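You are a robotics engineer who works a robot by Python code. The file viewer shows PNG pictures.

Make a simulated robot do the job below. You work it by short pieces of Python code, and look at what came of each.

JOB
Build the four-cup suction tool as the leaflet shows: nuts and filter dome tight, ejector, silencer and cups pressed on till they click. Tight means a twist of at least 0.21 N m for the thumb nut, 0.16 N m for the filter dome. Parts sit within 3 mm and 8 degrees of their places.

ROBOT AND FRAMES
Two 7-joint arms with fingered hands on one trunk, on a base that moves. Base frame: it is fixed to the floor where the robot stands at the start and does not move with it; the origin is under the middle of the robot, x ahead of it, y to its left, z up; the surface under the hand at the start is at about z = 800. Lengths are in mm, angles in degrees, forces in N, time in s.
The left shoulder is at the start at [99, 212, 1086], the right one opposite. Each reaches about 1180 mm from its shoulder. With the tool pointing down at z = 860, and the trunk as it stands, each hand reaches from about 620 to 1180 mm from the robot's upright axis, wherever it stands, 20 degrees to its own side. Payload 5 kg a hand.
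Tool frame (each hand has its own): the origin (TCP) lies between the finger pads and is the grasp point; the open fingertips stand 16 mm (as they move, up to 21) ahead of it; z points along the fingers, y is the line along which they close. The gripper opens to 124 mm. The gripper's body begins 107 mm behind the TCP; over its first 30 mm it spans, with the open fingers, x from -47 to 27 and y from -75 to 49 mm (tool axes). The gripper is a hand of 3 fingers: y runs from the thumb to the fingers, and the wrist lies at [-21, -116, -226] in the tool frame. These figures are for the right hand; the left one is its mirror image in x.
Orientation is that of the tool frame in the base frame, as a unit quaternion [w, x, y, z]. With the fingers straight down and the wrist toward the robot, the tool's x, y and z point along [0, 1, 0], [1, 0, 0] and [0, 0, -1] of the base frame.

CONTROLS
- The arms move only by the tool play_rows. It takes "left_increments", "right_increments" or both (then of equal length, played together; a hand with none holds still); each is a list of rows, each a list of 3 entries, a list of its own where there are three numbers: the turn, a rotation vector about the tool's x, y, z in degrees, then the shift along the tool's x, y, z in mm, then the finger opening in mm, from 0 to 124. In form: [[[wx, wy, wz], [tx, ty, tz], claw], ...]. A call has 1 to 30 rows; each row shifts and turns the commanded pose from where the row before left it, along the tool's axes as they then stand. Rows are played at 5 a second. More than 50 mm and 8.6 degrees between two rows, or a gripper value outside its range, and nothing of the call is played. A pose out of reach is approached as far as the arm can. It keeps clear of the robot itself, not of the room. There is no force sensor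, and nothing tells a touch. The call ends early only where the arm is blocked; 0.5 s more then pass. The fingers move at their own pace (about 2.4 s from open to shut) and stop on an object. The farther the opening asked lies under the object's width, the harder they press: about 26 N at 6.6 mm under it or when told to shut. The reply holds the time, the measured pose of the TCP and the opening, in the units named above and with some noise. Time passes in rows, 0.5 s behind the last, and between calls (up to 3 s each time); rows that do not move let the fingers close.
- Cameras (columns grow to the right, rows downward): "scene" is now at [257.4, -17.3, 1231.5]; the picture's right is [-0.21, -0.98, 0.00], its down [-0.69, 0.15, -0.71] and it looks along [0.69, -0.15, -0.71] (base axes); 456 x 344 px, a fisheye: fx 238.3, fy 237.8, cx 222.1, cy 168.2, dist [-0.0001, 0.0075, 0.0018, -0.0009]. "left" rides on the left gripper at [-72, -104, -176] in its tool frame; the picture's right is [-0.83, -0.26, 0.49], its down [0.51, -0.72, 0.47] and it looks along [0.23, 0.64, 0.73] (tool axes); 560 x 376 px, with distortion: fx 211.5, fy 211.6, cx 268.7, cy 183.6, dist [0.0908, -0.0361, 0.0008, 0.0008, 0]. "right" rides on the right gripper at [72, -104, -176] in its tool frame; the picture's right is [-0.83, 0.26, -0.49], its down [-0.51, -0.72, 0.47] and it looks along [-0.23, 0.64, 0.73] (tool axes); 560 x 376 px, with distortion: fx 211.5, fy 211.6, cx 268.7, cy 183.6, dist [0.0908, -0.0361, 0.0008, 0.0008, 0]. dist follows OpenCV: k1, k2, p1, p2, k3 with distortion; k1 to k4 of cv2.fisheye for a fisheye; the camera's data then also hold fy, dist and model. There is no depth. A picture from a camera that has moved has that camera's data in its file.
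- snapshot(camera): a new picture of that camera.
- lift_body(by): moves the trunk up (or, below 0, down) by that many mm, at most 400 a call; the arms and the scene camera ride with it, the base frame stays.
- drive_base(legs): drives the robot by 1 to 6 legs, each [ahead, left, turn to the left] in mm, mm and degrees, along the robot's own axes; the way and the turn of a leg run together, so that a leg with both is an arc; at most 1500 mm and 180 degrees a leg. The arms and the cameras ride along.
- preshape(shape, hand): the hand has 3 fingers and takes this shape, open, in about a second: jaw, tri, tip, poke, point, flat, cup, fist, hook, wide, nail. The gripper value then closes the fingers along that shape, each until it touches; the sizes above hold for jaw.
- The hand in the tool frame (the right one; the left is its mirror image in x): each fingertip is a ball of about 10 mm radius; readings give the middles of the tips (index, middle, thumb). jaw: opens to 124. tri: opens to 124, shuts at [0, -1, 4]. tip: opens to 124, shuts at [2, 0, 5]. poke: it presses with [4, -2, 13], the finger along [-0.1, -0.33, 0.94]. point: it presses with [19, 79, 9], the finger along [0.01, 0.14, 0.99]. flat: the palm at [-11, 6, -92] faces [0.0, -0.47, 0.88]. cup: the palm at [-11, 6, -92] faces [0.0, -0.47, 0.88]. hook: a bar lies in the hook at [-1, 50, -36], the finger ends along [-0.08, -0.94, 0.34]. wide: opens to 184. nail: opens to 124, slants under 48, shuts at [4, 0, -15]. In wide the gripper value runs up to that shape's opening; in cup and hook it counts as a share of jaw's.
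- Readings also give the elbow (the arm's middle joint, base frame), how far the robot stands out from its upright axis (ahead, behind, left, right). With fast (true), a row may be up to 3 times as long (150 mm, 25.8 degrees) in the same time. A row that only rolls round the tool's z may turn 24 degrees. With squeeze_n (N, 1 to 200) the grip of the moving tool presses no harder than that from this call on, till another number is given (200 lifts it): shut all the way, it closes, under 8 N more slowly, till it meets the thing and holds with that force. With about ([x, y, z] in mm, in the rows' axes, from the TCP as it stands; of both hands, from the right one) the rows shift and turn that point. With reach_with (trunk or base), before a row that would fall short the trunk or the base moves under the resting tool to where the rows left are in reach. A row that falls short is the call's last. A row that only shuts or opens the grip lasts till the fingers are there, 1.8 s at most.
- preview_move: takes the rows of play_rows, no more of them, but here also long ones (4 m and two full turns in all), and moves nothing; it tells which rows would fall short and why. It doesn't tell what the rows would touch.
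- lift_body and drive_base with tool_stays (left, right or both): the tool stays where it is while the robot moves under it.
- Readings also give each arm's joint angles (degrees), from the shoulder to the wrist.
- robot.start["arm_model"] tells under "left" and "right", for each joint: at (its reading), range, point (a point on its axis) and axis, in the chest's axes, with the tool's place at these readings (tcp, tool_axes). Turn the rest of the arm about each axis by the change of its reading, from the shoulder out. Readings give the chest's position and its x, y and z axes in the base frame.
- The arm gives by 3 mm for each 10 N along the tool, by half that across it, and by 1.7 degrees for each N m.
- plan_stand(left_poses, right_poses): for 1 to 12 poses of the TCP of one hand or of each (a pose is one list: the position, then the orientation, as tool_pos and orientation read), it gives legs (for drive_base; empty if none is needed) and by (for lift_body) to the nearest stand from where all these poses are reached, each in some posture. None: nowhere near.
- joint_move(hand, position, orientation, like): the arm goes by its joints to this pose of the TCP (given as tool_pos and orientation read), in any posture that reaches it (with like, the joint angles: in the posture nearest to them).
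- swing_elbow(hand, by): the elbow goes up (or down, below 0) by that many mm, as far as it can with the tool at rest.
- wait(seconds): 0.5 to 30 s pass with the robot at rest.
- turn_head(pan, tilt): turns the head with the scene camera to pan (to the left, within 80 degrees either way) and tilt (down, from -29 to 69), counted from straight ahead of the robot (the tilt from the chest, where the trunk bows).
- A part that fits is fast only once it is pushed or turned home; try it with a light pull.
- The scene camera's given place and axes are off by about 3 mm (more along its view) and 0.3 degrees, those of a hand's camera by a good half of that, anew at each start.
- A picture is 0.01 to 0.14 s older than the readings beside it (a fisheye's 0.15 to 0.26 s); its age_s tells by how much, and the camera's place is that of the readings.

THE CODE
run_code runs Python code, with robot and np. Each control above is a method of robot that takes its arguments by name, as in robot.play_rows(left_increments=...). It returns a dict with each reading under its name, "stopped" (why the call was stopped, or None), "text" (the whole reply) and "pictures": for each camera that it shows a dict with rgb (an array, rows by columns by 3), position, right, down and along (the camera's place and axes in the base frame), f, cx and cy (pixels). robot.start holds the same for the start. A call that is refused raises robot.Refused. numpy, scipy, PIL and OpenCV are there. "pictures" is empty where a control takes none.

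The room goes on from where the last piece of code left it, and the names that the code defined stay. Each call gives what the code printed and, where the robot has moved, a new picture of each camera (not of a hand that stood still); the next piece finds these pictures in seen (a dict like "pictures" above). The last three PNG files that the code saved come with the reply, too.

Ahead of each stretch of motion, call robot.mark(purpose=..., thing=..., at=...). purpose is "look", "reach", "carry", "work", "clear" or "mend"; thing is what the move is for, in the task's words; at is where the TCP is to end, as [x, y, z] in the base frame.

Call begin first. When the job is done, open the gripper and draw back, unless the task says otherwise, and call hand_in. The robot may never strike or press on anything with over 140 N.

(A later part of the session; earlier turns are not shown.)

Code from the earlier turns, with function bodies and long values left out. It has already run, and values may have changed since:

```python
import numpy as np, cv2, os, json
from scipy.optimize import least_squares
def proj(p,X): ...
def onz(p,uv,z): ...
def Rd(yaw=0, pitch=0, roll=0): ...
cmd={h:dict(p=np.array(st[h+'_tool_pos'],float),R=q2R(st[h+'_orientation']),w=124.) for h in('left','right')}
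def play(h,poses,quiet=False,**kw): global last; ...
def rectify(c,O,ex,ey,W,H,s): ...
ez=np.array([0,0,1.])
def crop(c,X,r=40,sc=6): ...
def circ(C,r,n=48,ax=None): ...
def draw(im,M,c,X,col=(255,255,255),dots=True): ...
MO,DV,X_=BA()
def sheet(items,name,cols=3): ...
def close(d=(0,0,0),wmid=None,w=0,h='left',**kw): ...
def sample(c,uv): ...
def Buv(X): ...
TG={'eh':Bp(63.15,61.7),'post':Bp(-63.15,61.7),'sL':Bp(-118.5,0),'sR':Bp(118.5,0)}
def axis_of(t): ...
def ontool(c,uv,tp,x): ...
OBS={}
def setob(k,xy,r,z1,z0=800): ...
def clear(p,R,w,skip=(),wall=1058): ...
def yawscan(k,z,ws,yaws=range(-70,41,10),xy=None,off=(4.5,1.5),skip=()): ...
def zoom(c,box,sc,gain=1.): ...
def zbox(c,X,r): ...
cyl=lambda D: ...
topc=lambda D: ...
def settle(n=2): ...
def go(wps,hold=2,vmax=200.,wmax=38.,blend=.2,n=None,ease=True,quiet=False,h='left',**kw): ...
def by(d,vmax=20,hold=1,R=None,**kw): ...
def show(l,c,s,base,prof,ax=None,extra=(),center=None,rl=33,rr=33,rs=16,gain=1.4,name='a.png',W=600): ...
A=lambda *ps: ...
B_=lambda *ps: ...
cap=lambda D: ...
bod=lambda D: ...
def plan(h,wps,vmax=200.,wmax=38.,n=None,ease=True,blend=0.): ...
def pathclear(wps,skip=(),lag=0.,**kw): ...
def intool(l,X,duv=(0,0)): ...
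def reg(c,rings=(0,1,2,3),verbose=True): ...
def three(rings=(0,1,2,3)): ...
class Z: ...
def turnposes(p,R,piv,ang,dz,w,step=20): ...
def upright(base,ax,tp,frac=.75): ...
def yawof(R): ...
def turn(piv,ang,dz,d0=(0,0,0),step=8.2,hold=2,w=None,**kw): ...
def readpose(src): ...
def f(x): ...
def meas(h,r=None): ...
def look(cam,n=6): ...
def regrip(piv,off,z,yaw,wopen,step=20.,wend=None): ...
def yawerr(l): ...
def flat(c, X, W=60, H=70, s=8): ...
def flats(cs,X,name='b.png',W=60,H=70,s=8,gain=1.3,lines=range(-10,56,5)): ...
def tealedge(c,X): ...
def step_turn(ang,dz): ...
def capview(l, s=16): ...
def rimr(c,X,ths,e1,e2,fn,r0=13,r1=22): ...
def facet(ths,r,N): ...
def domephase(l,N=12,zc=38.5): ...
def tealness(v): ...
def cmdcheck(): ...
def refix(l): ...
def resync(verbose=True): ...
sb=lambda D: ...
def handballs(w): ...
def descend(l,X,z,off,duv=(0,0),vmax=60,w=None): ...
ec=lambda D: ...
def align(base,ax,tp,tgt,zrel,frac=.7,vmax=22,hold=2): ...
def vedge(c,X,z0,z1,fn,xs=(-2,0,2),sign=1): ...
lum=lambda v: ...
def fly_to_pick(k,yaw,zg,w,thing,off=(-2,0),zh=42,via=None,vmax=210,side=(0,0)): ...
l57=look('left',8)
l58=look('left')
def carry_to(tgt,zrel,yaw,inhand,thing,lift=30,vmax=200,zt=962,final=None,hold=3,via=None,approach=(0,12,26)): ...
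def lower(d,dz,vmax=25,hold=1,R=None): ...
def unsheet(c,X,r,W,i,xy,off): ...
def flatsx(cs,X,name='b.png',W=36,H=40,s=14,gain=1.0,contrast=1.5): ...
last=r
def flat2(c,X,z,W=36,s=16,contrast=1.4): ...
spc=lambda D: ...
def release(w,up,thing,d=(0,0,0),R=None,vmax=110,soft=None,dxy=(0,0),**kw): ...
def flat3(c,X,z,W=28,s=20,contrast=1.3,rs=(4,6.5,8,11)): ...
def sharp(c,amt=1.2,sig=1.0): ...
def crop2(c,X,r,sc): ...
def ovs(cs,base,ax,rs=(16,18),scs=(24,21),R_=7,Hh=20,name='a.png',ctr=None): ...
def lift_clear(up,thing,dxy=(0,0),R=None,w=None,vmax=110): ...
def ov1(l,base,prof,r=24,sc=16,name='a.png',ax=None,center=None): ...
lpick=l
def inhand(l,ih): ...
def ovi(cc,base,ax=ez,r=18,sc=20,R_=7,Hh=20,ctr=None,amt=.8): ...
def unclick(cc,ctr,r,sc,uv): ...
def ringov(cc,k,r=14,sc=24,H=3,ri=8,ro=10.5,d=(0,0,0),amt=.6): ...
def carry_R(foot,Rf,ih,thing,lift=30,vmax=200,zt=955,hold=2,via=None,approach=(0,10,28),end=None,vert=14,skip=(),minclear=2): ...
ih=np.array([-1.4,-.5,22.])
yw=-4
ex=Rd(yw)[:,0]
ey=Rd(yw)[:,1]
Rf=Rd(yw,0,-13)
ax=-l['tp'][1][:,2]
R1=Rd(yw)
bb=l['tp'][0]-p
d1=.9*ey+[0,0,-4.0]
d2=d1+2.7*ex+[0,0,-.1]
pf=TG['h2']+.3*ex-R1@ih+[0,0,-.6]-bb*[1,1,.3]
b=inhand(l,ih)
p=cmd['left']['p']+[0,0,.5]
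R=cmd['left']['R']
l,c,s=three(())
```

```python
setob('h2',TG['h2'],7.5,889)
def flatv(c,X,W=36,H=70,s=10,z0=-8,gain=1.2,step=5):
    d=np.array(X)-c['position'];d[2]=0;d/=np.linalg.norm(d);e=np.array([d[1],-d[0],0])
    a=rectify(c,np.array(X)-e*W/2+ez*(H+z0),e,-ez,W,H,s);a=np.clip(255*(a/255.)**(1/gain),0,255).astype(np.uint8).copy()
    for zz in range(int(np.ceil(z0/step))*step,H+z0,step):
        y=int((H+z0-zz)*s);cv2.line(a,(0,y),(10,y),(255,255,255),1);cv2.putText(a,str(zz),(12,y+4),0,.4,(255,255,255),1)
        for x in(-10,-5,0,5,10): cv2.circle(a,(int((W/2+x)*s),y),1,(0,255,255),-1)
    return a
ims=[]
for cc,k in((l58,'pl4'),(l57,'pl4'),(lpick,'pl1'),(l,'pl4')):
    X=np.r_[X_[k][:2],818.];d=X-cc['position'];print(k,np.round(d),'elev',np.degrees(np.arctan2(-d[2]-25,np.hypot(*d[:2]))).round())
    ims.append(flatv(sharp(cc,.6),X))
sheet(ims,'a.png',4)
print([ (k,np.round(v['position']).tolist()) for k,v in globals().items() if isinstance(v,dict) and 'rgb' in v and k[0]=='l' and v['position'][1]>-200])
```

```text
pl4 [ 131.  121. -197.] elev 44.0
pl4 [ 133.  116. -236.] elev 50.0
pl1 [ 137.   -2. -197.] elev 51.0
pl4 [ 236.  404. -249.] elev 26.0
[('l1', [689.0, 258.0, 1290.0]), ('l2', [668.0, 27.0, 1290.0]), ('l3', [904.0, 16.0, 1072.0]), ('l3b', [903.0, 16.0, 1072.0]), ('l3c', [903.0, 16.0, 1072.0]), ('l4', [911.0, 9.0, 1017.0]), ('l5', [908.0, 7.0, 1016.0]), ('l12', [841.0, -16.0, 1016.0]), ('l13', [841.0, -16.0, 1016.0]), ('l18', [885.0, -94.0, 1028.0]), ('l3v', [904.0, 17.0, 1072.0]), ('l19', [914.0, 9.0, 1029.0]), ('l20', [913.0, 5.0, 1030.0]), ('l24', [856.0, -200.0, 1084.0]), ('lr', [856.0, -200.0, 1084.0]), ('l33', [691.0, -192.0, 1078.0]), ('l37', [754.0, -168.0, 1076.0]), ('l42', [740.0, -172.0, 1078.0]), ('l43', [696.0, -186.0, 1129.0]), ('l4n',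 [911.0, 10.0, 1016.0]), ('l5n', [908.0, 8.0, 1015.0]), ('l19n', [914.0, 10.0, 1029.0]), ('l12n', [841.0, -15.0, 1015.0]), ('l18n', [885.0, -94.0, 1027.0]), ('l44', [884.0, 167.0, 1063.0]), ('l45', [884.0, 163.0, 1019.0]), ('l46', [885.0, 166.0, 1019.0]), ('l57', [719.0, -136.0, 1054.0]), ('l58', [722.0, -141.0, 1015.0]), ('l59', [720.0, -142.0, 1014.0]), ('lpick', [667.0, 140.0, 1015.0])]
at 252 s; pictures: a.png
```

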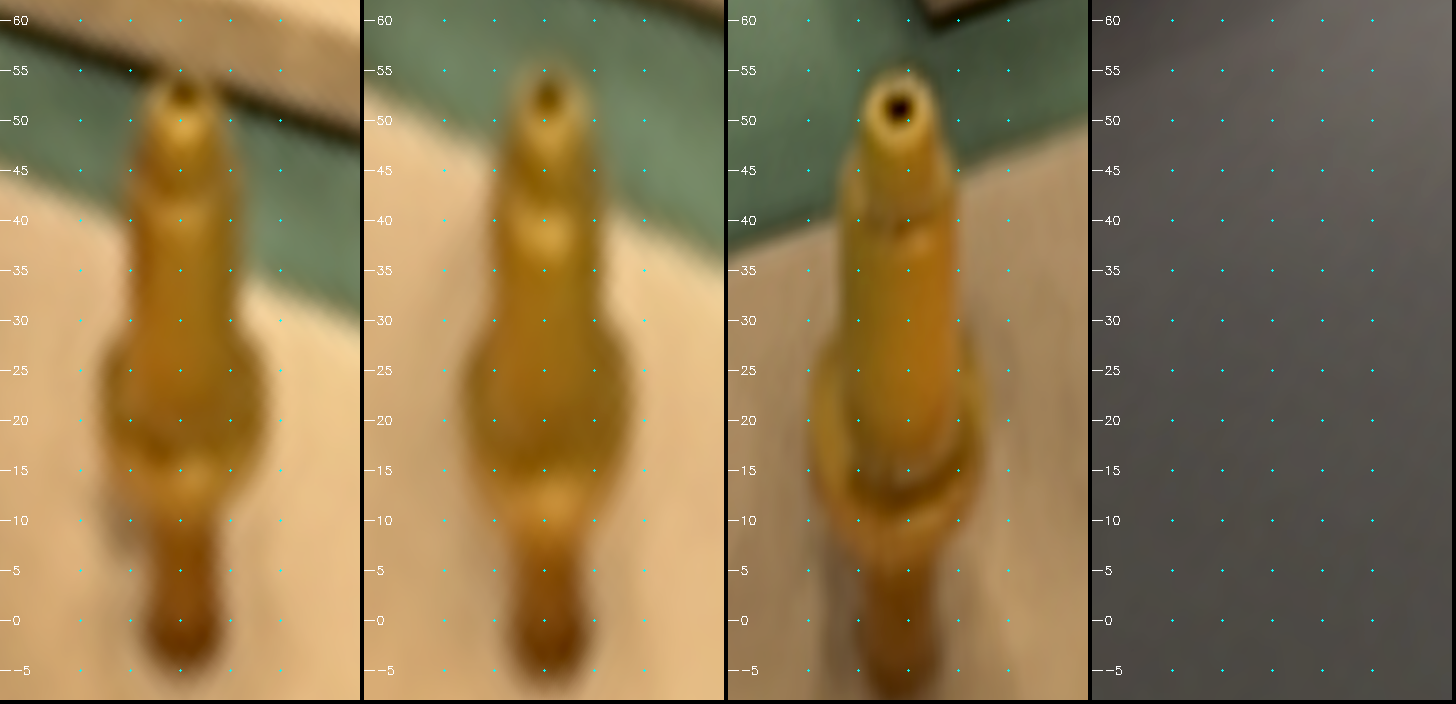

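```python
print({k:(np.round(v[0]).tolist(),v[1],v[3]) for k,v in OBS.items()})
for k in('pl1','pl2','pl3','pl4'): yawscan(k,860,(24,),yaws=range(-50,31,10),off=(-1,0))
O=dict(OBS)
for k in('h1','h2','h3','h4'): setob(k,TG[k],6.5,921)
for k in('h1','h2','h3','h4'): yawscan(k,910.5,(22,),yaws=range(-50,31,10),xy=TG[k],off=(-1,0))
OBS.update(O)
```

```text
{'orL': ([1012.0, 86.0], 11, 846.5), 'orR': ([1034.0, -14.0], 11, 846.5), 'blL': ([959.0, 122.0], 15, 847), 'blR': ([973.0, -41.0], 15, 847), 'nutL': ([713.0, 114.0], 17.5, 834), 'nutR': ([745.0, 12.0], 17.5, 834), 'spc1': ([692.0, -14.0], 11, 843), 'spc2': ([733.0, -64.0], 11, 843), 'pl1': ([804.0, 138.0], 8, 871), 'pl2': ([820.0, 86.0], 8, 871), 'pl3': ([836.0, 33.0], 8, 871), 'pl4': ([852.0, -20.0], 8, 871), 'pg_a': ([755.0, 66.0], 4.5, 828), 'pg_b': ([789.0, -40.0], 4.5, 828), 'pg_c': ([690.0, 46.0], 4.5, 828), 'pg_d': ([674.0, 99.0], 4.5, 828), 'pg_nL': ([738.0, 119.0], 4.5, 828), 'pg_nR': ([771.0, 12.0], 4.5, 828), 'pg_sil': ([993.0, 143.0], 4, np.float64(830.8049705769558)), 'ejB': ([812.0, -416.0], 11, 925.5), 'sL': ([689.0, -269.0], 4, 910), 'sR': ([773.0, -491.0], 4, 910), 'domeB': ([767.0, -299.0], 17.5, 909), 'h1': ([709.0, -321.0], 7.5, 889), 'h3': ([739.0, -400.0], 7.5, 889), 'h4': ([754.0, -439.0], 7.5, 889), 'h2': ([724.0, -360.0], 7.5, 889)}
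pl1 [(-50, 5.1, 'pl2'), (-40, 11.6, 'pl2'), (-30, 18.4, 'pl2'), (-20, 25.1, 'pl2'), (-10, 30.8, 'pl2'), (0, 35.1, 'pl2'), (10, 38.8, 'pl2'), (20, 40.3, 'pg_nL'), (30, 37.3, 'pl2')]
pl2 [(-50, 5.4, 'pl3'), (-40, 11.9, 'pl3'), (-30, 18.3, 'pl1'), (-20, 23.6, 'pl1'), (-10, 28.7, 'pl1'), (0, 33.5, 'pl1'), (10, 37.4, 'pl1'), (20, 40.1, 'pl1'), (30, 36.5, 'pl1')]
pl3 [(-50, 5.6, 'pl4'), (-40, 12.1, 'pl4'), (-30, 18.6, 'pl2'), (-20, 23.9, 'pl2'), (-10, 29.0, 'pl2'), (0, 33.8, 'pl2'), (10, 37.6, 'pl2'), (20, 40.2, 'pl2'), (30, 36.6, 'pl2')]
pl4 [(-50, 9.5, 'pl3'), (-40, 13.7, 'pl3'), (-30, 18.7, 'pl3'), (-20, 24.0, 'pl3'), (-10, 29.1, 'pl3'), (0, 33.8, 'pl3'), (10, 37.6, 'pl3'), (20, 38.5, 'pg_b'), (30, 36.2, 'pl3')]
h1 [(-50, -2.8, 'h2'), (-40, 3.1, 'h2'), (-30, 9.2, 'h2'), (-20, 14.8, 'h2'), (-10, 11.0, 'domeB'), (0, 7.0, 'domeB'), (10, 4.3, 'domeB'), (20, 3.4, 'domeB'), (30, 4.1, 'domeB')]
h2 [(-50, -2.8, 'h3'), (-40, 3.1, 'h3'), (-30, 8.0, 'h1'), (-20, 12.8, 'h1'), (-10, 17.6, 'h1'), (0, 21.8, 'h1'), (10, 25.4, 'h1'), (20, 23.7, 'domeB'), (30, 18.9, 'domeB')]
h3 [(-50, -2.8, 'h4'), (-40, 3.1, 'h4'), (-30, 8.0, 'h2'), (-20, 9.2, 'ejB'), (-10, 8.5, 'ejB'), (0, 10.8, 'ejB'), (10, 15.8, 'ejB'), (20, 22.5, 'ejB'), (30, 27.4, 'h2')]
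h4 [(-50, -0.6, 'h3'), (-40, 3.4, 'h3'), (-30, 8.0, 'h3'), (-20, 12.8, 'h3'), (-10, 12.2, 'ejB'), (0, 5.6, 'ejB'), (10, 0.7, 'ejB'), (20, -1.4, 'ejB'), (30, -0.2, 'ejB')]
at 252 s; pictures: none, as the robot has not moved
```

```python
lift_clear(44,'spring in the second ring',dxy=(0,3))
fly_to_pick('pl4',-20,860.3,24,'plunger',off=(-1,-.5),via=(760,-190,958),zh=36)
l=look('left');lp=l
PL=[(3.3,0),(8.3,19.5),(8.3,23),(5.7,43),(3.5,52.3)]
print(l['tp'][0],intool(l,np.r_[X_['pl4'][:2],860]))
ov1(l,np.r_[X_['pl4'][:2],818.5],PL,r=28,sc=14)
```

```text
t=252.9 rows 5 pos [ 727.1 -356.2  934.6] read-cmd [0.9 0.1 0.4] rot [0.09, 0.24, -0.3] w 24.8 None J [146, 19, -104, 105, 69, -73, 87]
path clearance (14.7, 'pl4', [854.0, -20.0, 896.0])
t=256.2 rows 14 pos [855.8 -22.1 894.4] read-cmd [ 2.  -1.9 -1.6] rot [-0.01, 0.41, 0.05] w 24.8 None J [141, 48, -107, 94, 82, -50, 30]
[855.8 -21.3 895.2] [-0.4 -3.6 35.3]
at 256 s; pictures: scene, left, a.png
```

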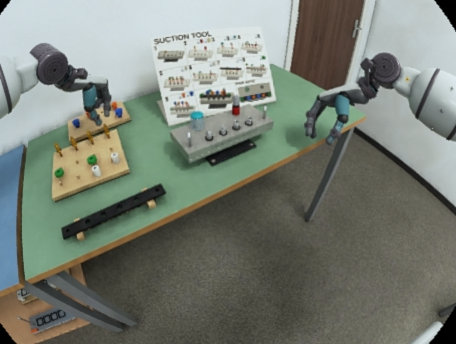

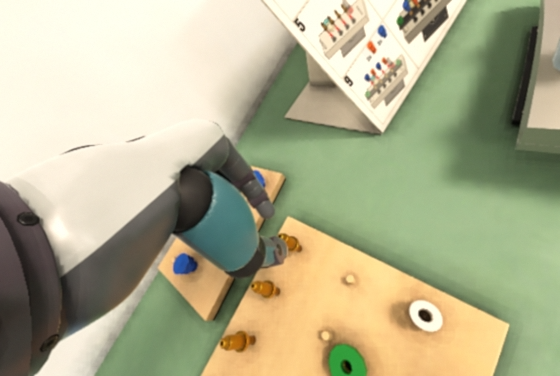

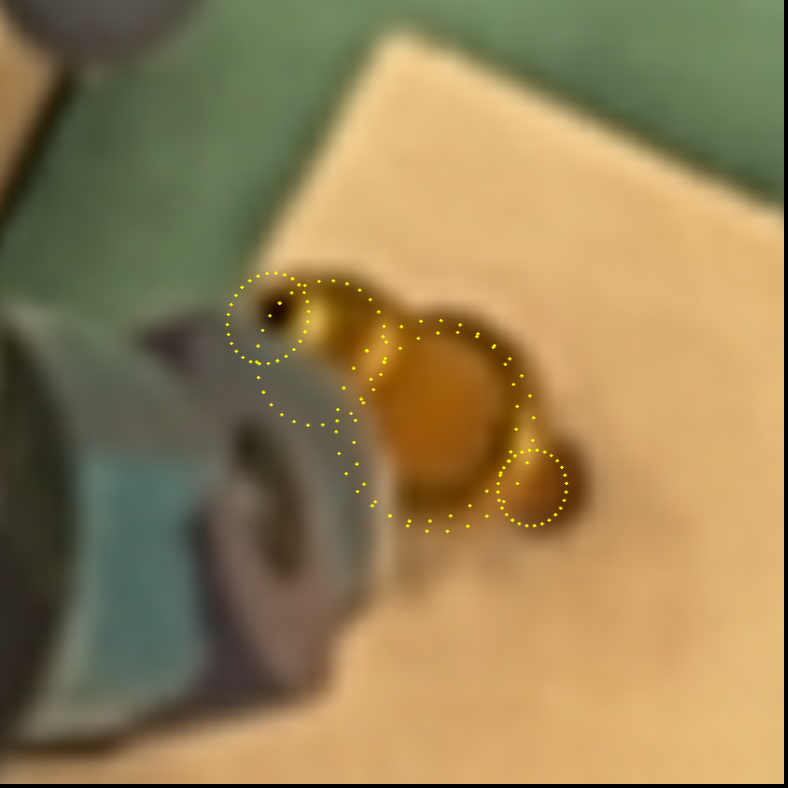

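```python
Xs=onz(l,proj(l,np.r_[X_['pl4'][:2],855])+[.6,-.6],855);print(Xs)
descend(l,Xs,860.6,(-1.3,-.6),w=22)
l=look('left');print(l['tp'][0],intool(l,Xs))
ov1(l,np.r_[Xs[:2],818.5],PL,r=28,sc=14)
```

```text
[852.  -21.4 855. ]
part in tool [-1.3 -3.3 40.3] shift [-2.5  0.9  0. ] -34.6
t=257.5 rows 6 pos [852.1 -19.2 860.6] read-cmd [ 0.8  0.1 -0.7] rot [-0.04, 0.25, 0.05] w 20.5 None J [138, 49, -108, 95, 79, -48, 32]
[851.9 -18.7 860.6] [-2.5  1.   5.6]
at 258 s; pictures: scene, left, a.png
```

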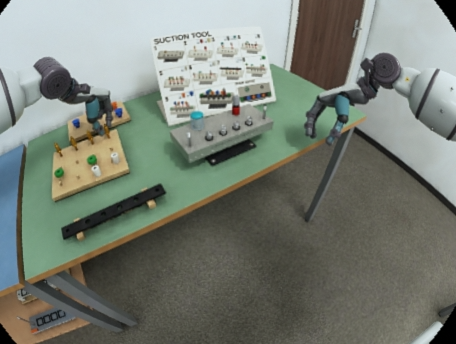

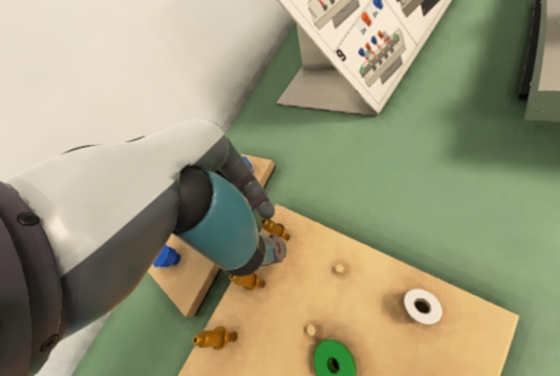

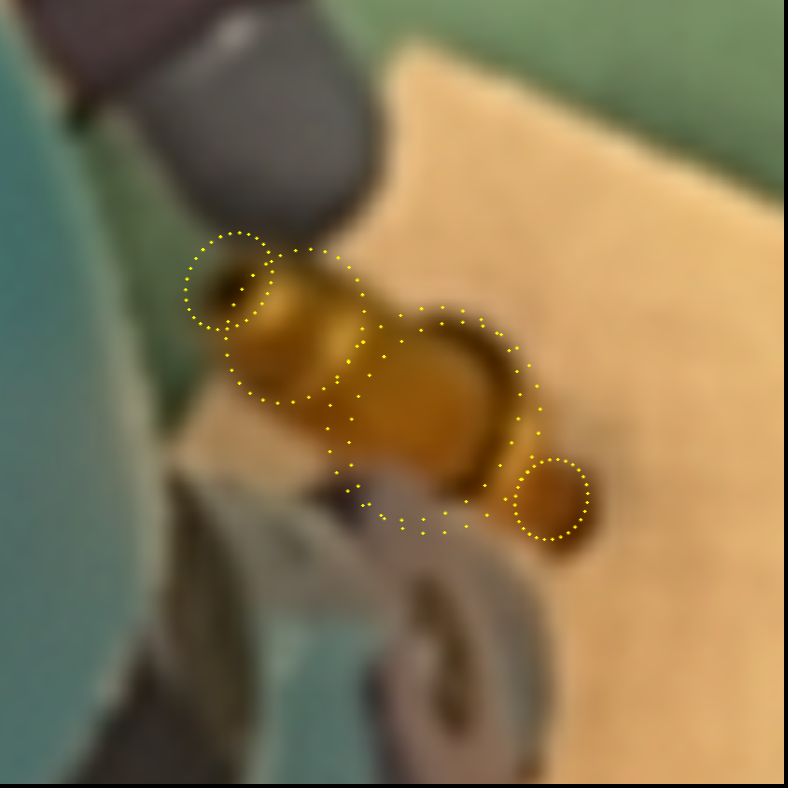

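```python
R=cmd['left']['R'];Xs=onz(l,proj(l,Xs)+[.3,.7],855)
close(d=R@np.array([-1.1,.7,0]),wmid=17,squeeze_n=13)
l=look('left');lpk=l;print(l['tp'][0],intool(l,Xs))
ov1(l,np.r_[Xs[:2],818.5],PL,r=28,sc=14)
```

```text
t=259.4 closed pos [852.5 -22.3 861. ] bias [ 0.9 -1.7 -0.3] w 8.8 tips [[-3.6, 13.6, 5.0], [13.5, -4.9, -62.8], [-0.1, -12.4, 3.6]] None
[852.3 -21.6 861.3] [-0.  -1.2  6.3]
at 259 s; pictures: scene, left, a.png
```

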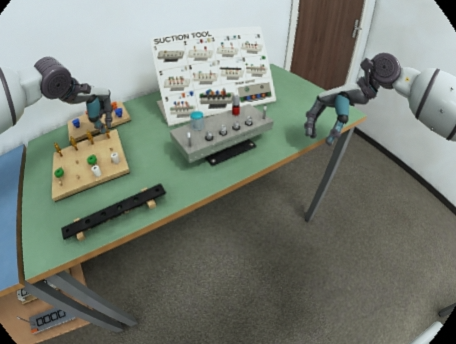

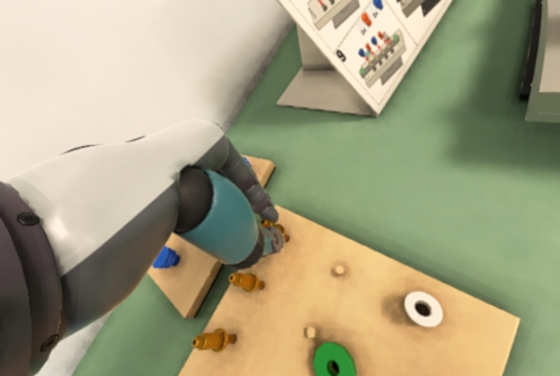

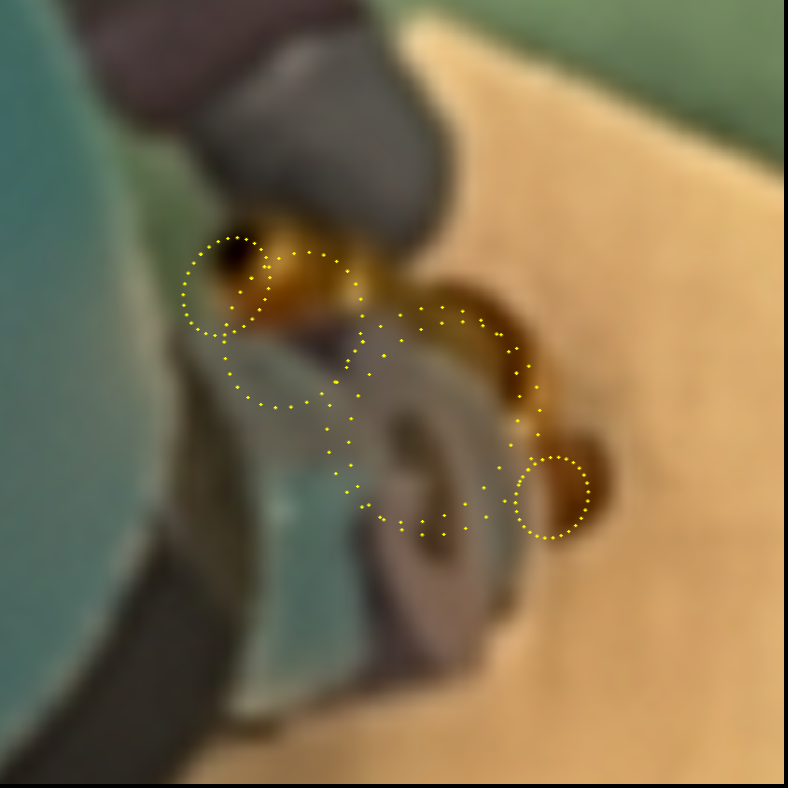

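```python
del OBS['pl4']
ih=np.array([-1.3,-.3,42.8+18]);yw=-20
carry_R(TG['h4']+[0,0,23],Rd(yw),ih,'plunger',lift=26,via=(790,-190,985),zt=1000,approach=(-8,22,26),end=868.5-18,vert=12)
l,c,s=three(());b=inhand(l,[-1.3,-.3,42.8]);print(b-TG['h4'],last['left_fingertips'])
def ovp(cc,base,prof,ax=ez,r=30,sc=12,ctr=None,amt=.6,extra=()):
    im,M=crop(sharp(cc,amt),base+ax*np.mean([z for _,z in prof]) if ctr is None else ctr,r,sc);im=im.copy()
    for rr,z in prof: draw(im,M,cc,circ(base+ax*z,rr,int(10+3*rr),ax),(0,255,255))
    for b2,p2 in extra:
        for rr,z in p2: draw(im,M,cc,circ(b2+ez*z,rr,int(10+3*rr)),(255,0,255))
    return im
PL2=[(3.3,-12)]+PL
sheet([ovp(l,b,PL2,r=32,sc=10,ctr=b+[0,0,8]),ovp(c,b,PL2,r=36,sc=9,ctr=b+[0,0,10]),ovp(s,b,PL2,r=18,sc=18,ctr=b+[0,0,10])],'a.png',3)
```

```text
path clearance (26.5, 'pl3', [852.0, -21.0, 866.0])
t=263.3 rows 19 pos [ 755.5 -438.7  952. ] read-cmd [-0.1 -0.4 -0.3] rot [0.0, 0.0, -0.36] w 7.9 None J [146, 12, -103, 94, 74, -63, 69]
tcp [755.65, -438.23, 953.26] tcp-cmd [0.1 0.  0.9]
[ 1.1 -0.3 41.9] [[-3.0, 13.4, 5.6], [13.1, -2.6, -69.6], [-0.1, -13.6, 2.8]]
at 263 s; pictures: scene, left, a.png
```

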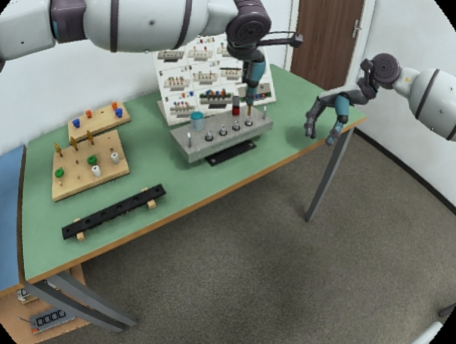

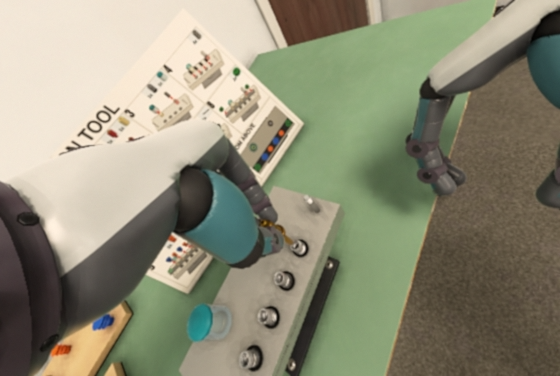

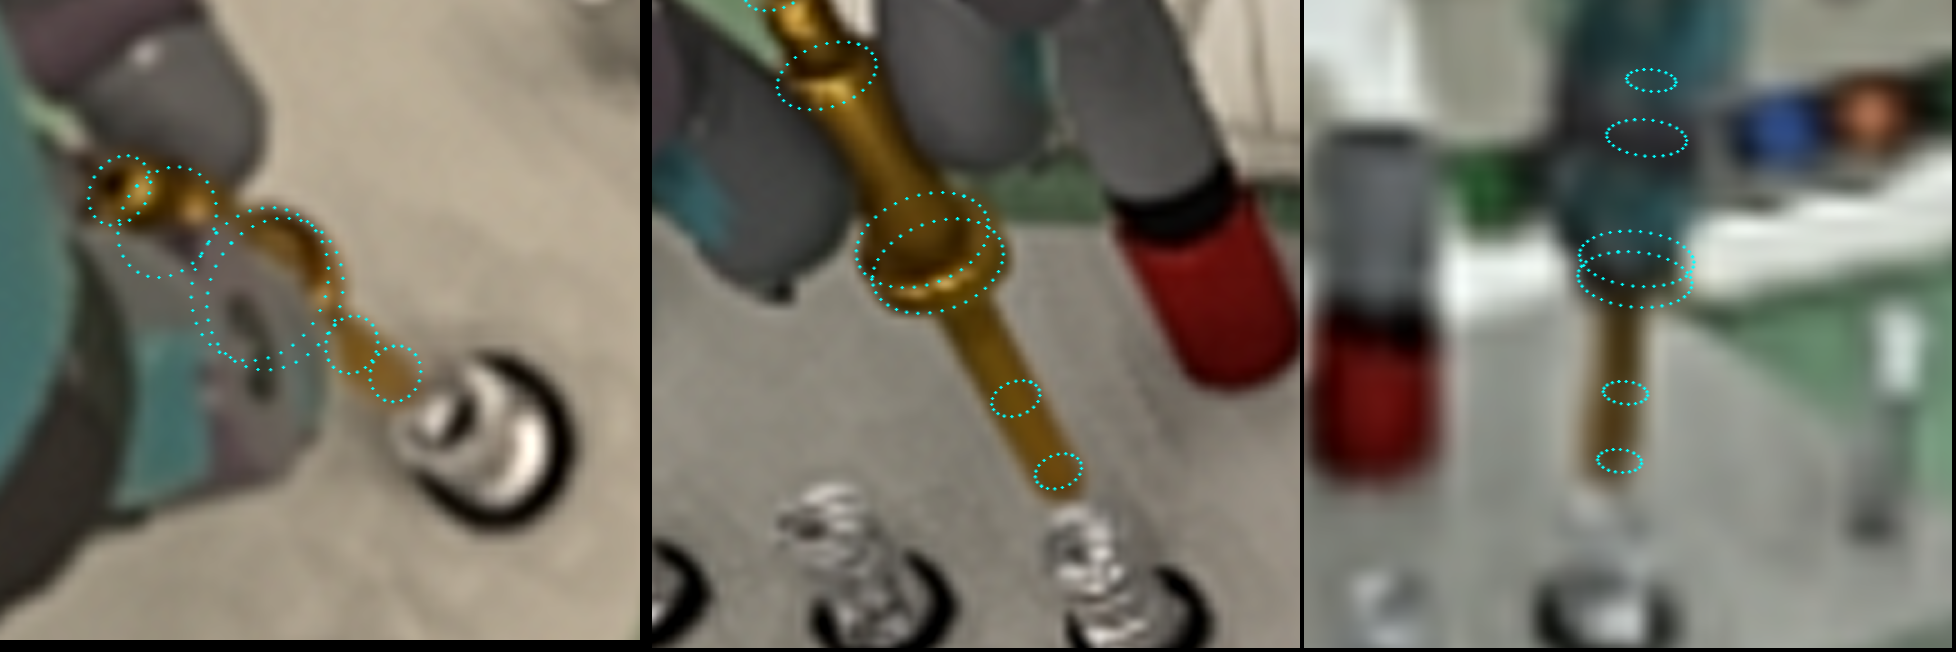

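```python
def brass(px):
    px=np.asarray(px,float);return (px[...,0]-px[...,2])
def latc(c,base,ax,z,half,fn,avg=1.5):
    """lateral centroid of a coloured rod; returns the image point of the middle and the lateral unit vector"""
    P=base+ax*z;u=proj(c,P);t=proj(c,P+ax)-u;k=np.linalg.norm(t);t/=k;n=np.array([-t[1],t[0]])
    d=P-c['position'];e=np.cross(ax,d);e/=np.linalg.norm(e);sc=abs((proj(c,P+e)-u)@n)
    xs=np.linspace(-half*sc,half*sc,81);v=np.mean([fn(sample(c,u+a*k*t+xs[:,None]*n)) for a in np.linspace(-avg,avg,5)],0)
    i=25+v[25:56].argmax();pk=v[i];out=[]
    for sg,bg in((-1,v[:8].mean()),(1,v[-8:].mean())):
        th=(pk+bg)/2 if pk-bg>12 else None
        if th is None: return None
        j=i
        while 0<j<80 and v[j]>th: j+=sg
        out.append(xs[j]+(xs[j-sg]-xs[j])*(th-v[j])/(v[j-sg]-v[j]+1e-9))
    return u+n*np.mean(out),n,(out[1]-out[0])/sc
def darkdot(c,P,r=2.2):
    u=proj(c,P)
    for it in range(3):
        g=np.stack(np.meshgrid(np.linspace(-r,r,23),np.linspace(-r,r,23)),-1).reshape(-1,2);g=g[np.linalg.norm(g,axis=1)<=r]
        v=sample(c,u+g).mean(-1);w=np.maximum(v.min()+.35*(np.median(v)-v.min())+4-v,0);u=u+(g*w[:,None]).sum(0)/w.sum()
    return u
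def endpt(c,base,ax,z0,z1,fn):
    zs=np.arange(z0,z1,.1);v=fn(sample(c,proj(c,base+zs[:,None]*ax)));th=(v[:10].mean()+v[-10:].mean())/2;j=np.argmax(v>th);return zs[j]
def fitpl(l,c,s,b0,zl=(-11,-7,-3),zc=(-11,-7,-3,1,5,9),zs=(-9,-3,3,9),dot=True,ax0=ez,zsd=.7,verbose=True):
    b=b0.copy();ax=ax0.copy()
    for it in range(3):
        ob=[]
        for cc,zz,hf,sd in((l,zl,7,.2),(c,zc,7,.2),(s,zs,9,.25)):
            for z in zz:
                o=latc(cc,b,ax,z,hf,brass)
                if o is not None: ob.append((cc,z,o,sd*np.sqrt(len(zz)/2)))
        dd=darkdot(l,b+ax*52.3) if dot else None
        def f(x):
            a=axis_of(x[3:]);r=[(x[:3]-b0)/[3,3,zsd],x[3:]/4]
            for cc,z,(u,n,wd),sd in ob:
                p0=proj(cc,x[:3]+a*z);t=proj(cc,x[:3]+a*(z+1))-p0;t/=np.linalg.norm(t);r.append([((u-p0)@[-t[1],t[0]])/sd])
            if dot: r.append((proj(l,x[:3]+a*52.3)-dd)/.3)
            return np.concatenate(r)
        so=least_squares(f,np.r_[b,0,0],loss='soft_l1',f_scale=1.5);b=so.x[:3];ax=axis_of(so.x[3:])
    if verbose:
        print('res',np.round(so.fun[5:],1).tolist());print('widths',[round(o[2][2],1) for o in ob]);print('tilt',so.x[3:],'sd',np.sqrt(np.diag(np.linalg.inv(so.jac.T@so.jac))))
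    return b,ax
b,ax=fitpl(l,c,s,inhand(l,[-1.3,-.3,42.8]))
print('end',[endpt(cc,b,ax,-24,-8,brass) for cc in(l,c,s)])
print('tip',b-15*ax-TG['h4'],'ax',ax)
PL2=[(3.3,-15)]+PL[1:]
sheet([ovp(l,b,PL2,ax,r=32,sc=14,ctr=b+[0,0,5],extra=[(TG['h4'],[(7,19.5),(5,19.5)])]),ovp(c,b,PL2,ax,r=40,sc=11,ctr=b+[0,0,10],extra=[(TG['h4'],[(7,19.5),(5,19.5)])])],'a.png',2)
```

```text
res [0.1, 0.1, 0.8, -0.3, -0.3, -0.2, -0.1, -0.0, 0.2, -1.0, -0.7, -0.7, -0.7, -0.1, -0.0]
widths [np.float64(6.0), np.float64(6.1), np.float64(6.2), np.float64(6.6), np.float64(6.7), np.float64(6.7), np.float64(6.6), np.float64(6.6), np.float64(6.8), np.float64(9.0), np.float64(8.9), np.float64(8.6), np.float64(8.5)]
tilt [ 1.  -0.8] sd [0.2 0.2 0.7 0.7 0.4]
end [np.float64(-17.999999999999915), np.float64(-16.599999999999895), np.float64(-15.799999999999883)]
tip [ 1.3  0.9 26.9] ax [ 0. -0.  1.]
at 263 s; pictures: a.png
```

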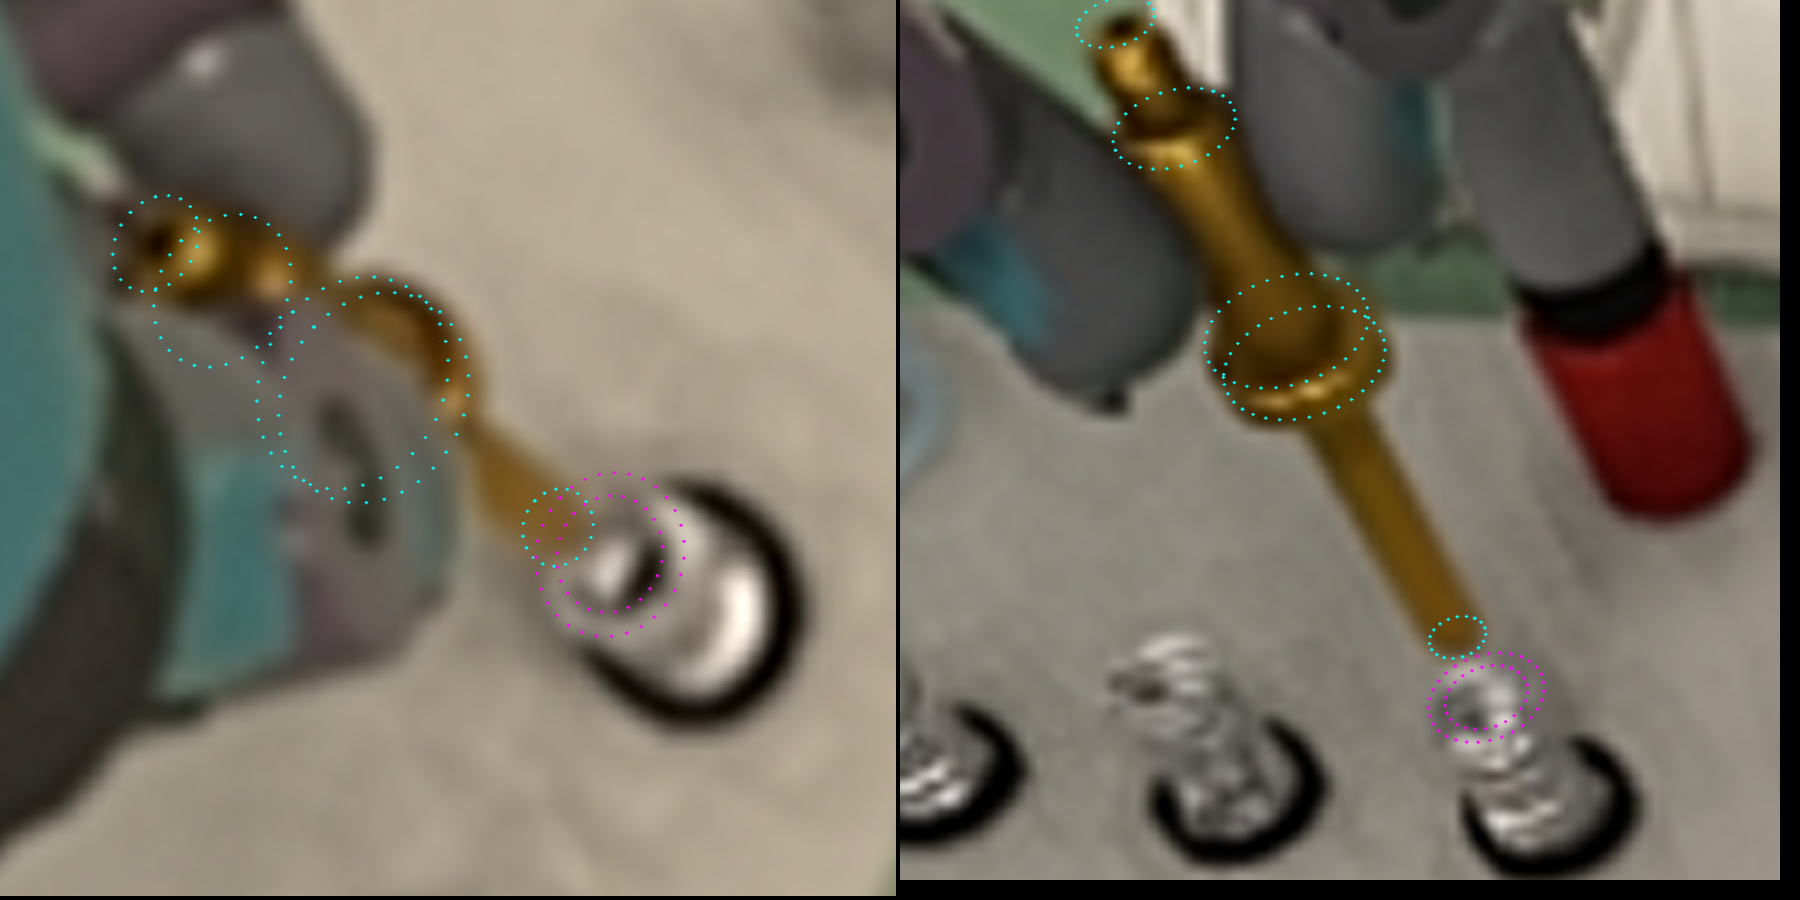

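```python
LS=15.
def held(l,b,ax):
    p,R=l['tp'];return R.T@(b-p),R.T@ax
def fromheld(l,H):
    p,R=l['tp'];return p+R@H[0],R@H[1]
H=held(l,b,ax);print(H)
def thread(l,tip,ax,tgt,zrel,frac=.8,zfirst=3.,vmax=28,hold=1,d=(0,0,0)):
    p1,R1=upright(tip,ax,l['tp'],frac);dd=np.r_[(tgt-tip)[:2],0]+d;dz=tgt[2]+zrel-tip[2];print('move',dd,round(dz,1))
    return go([(p1+dd+[0,0,-min(zfirst,-dz*.4)],R1,None,10),(p1+dd+[0,0,dz],None,None,vmax)],blend=.04,hold=hold)
thread(l,b-LS*ax,ax,TG['h4'],3.5)
l,c,s=three(());b1,ax1=fromheld(l,H);print('rigid tip',b1-LS*ax1-TG['h4'])
b,ax=fitpl(l,c,s,b1,zl=(),zc=(7,9,11),zs=(6,9),ax0=ax1)
print('tip',b-LS*ax-TG['h4'])
sheet([ovp(l,b1,PL2,ax1,r=32,sc=14,ctr=b+[0,0,15]),ovp(c,b1,PL2,ax1,r=40,sc=11,ctr=b+[0,0,15])],'a.png',2)
```

```text
(array([-0.3, -0.2, 42.9]), array([-0.,  0., -1.]))
move [-1.3 -0.9  0. ] -23.4
t=265.2 rows 9 pos [ 752.8 -438.5  930.4] read-cmd [-0.7  0.   1.5] rot [-0.03, 0.32, -0.46] w 8.6 None J [144, 12, -104, 95, 71, -61, 71]
tcp [753.15, -437.95, 930.07] tcp-cmd [-0.3  0.5  1.1]
rigid tip [-0.8  0.6  3.7]
res [-0.2, -0.0, 0.3, -0.1, 0.0, -0.0, -0.0]
widths [np.float64(6.9), np.float64(7.1), np.float64(7.5), np.float64(8.9), np.float64(8.9)]
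tilt [ 0.2 -1.3] sd [0.4 0.5 0.7 0.9 0.6]
tip [-0.1  1.6  3.7]
at 265 s; pictures: scene, left, a.png
```

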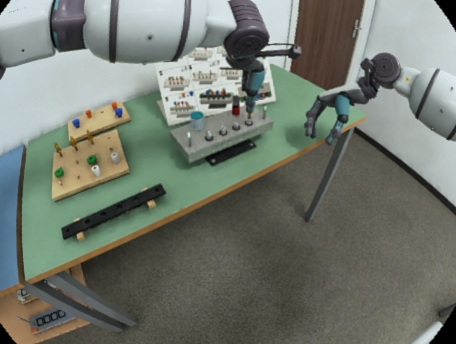

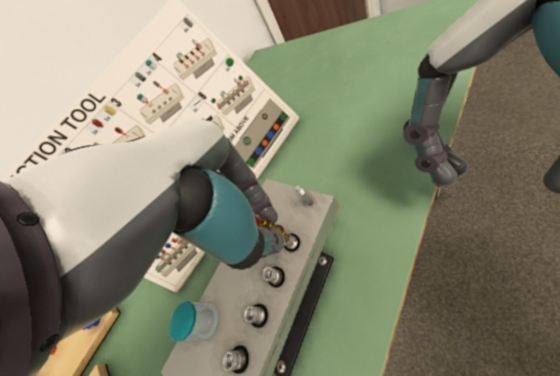

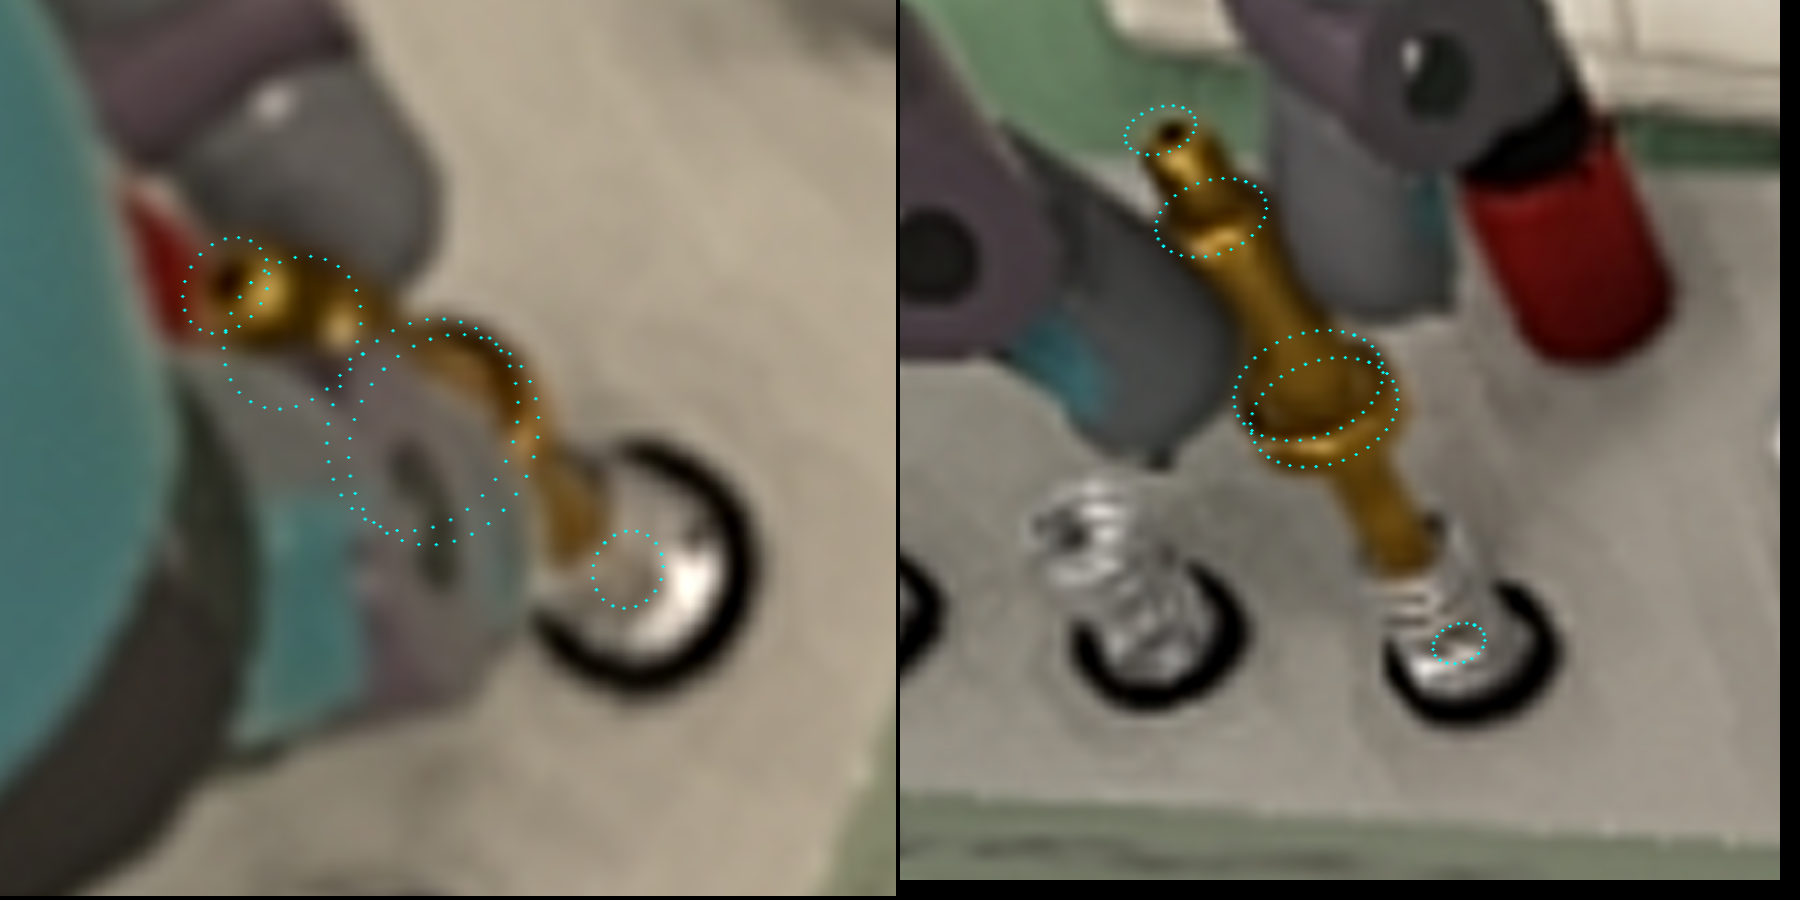

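```python
p=cmd['left']['p'].copy();d=np.array([.4,-.7,0])
go([(p+d+[0,0,-1.2],None,None,6),(p+d+[0,0,-7],None,None,12)],blend=.03,hold=1)
l,c,s=three(());b1,ax1=fromheld(l,H);print('rigid tip',b1-LS*ax1-TG['h4'],last['left_fingertips'])
sheet([ovp(l,b1,PL2,ax1,r=32,sc=14,ctr=b1+[0,0,15]),ovp(c,b1,PL2,ax1,r=40,sc=11,ctr=b1+[0,0,15])],'a.png',2)
```

```text
t=266.7 rows 7 pos [ 753.8 -439.9  922.6] read-cmd [-0.1 -0.7  0.7] rot [-0.03, 0.32, -0.46] w 8.6 None J [144, 12, -105, 96, 71, -61, 72]
tcp [753.21, -439.17, 923.83] tcp-cmd [-0.6  0.   1.9]
rigid tip [-0.7 -0.7 -2.5] [[-3.0, 13.4, 5.6], [12.7, -1.9, -70.9], [0.6, -13.0, 2.4]]
at 267 s; pictures: scene, left, a.png
```

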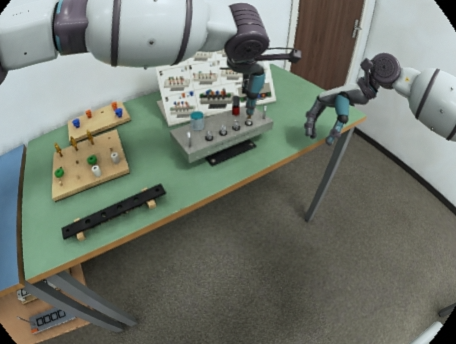

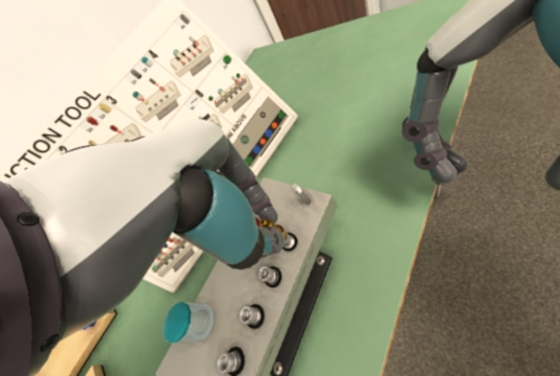

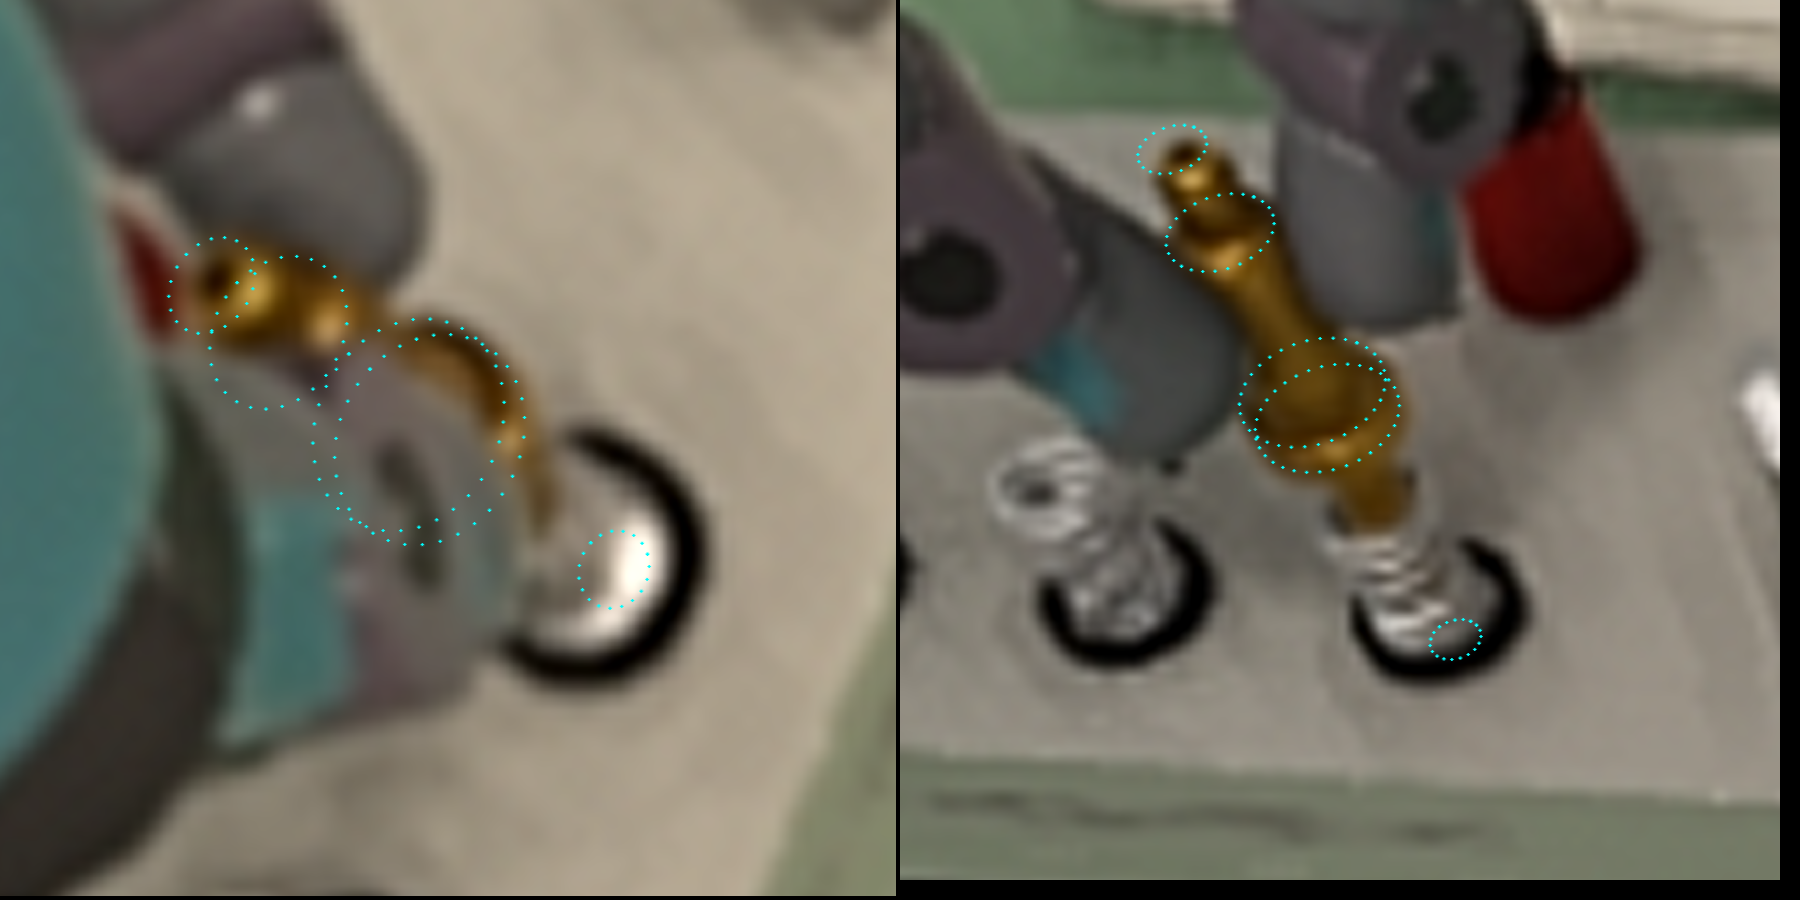

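```python
by((.4,.3,-11.3),vmax=18,hold=1)
l,c,s=three(());b1,ax1=fromheld(l,H);print('rigid base',b1-TG['h4'],last['left_fingertips'])
sheet([ovp(l,b1,PL2,ax1,r=32,sc=14,ctr=b1+[0,0,15]),ovp(c,b1,PL2,ax1,r=40,sc=11,ctr=b1+[0,0,15])],'a.png',2)
```

```text
t=268.2 rows 7 pos [ 754.7 -439.9  912.2] read-cmd [ 0.4 -1.   1.6] rot [-0.03, 0.32, -0.46] w 8.9 None J [143, 12, -105, 95, 70, -61, 72]
tcp [754.63, -439.33, 912.52] tcp-cmd [ 0.4 -0.4  1.9]
rigid base [ 0.9 -0.9  1.1] [[-3.0, 13.4, 5.6], [12.7, -1.9, -70.9], [0.6, -13.0, 2.4]]
at 268 s; pictures: scene, left, a.png
```

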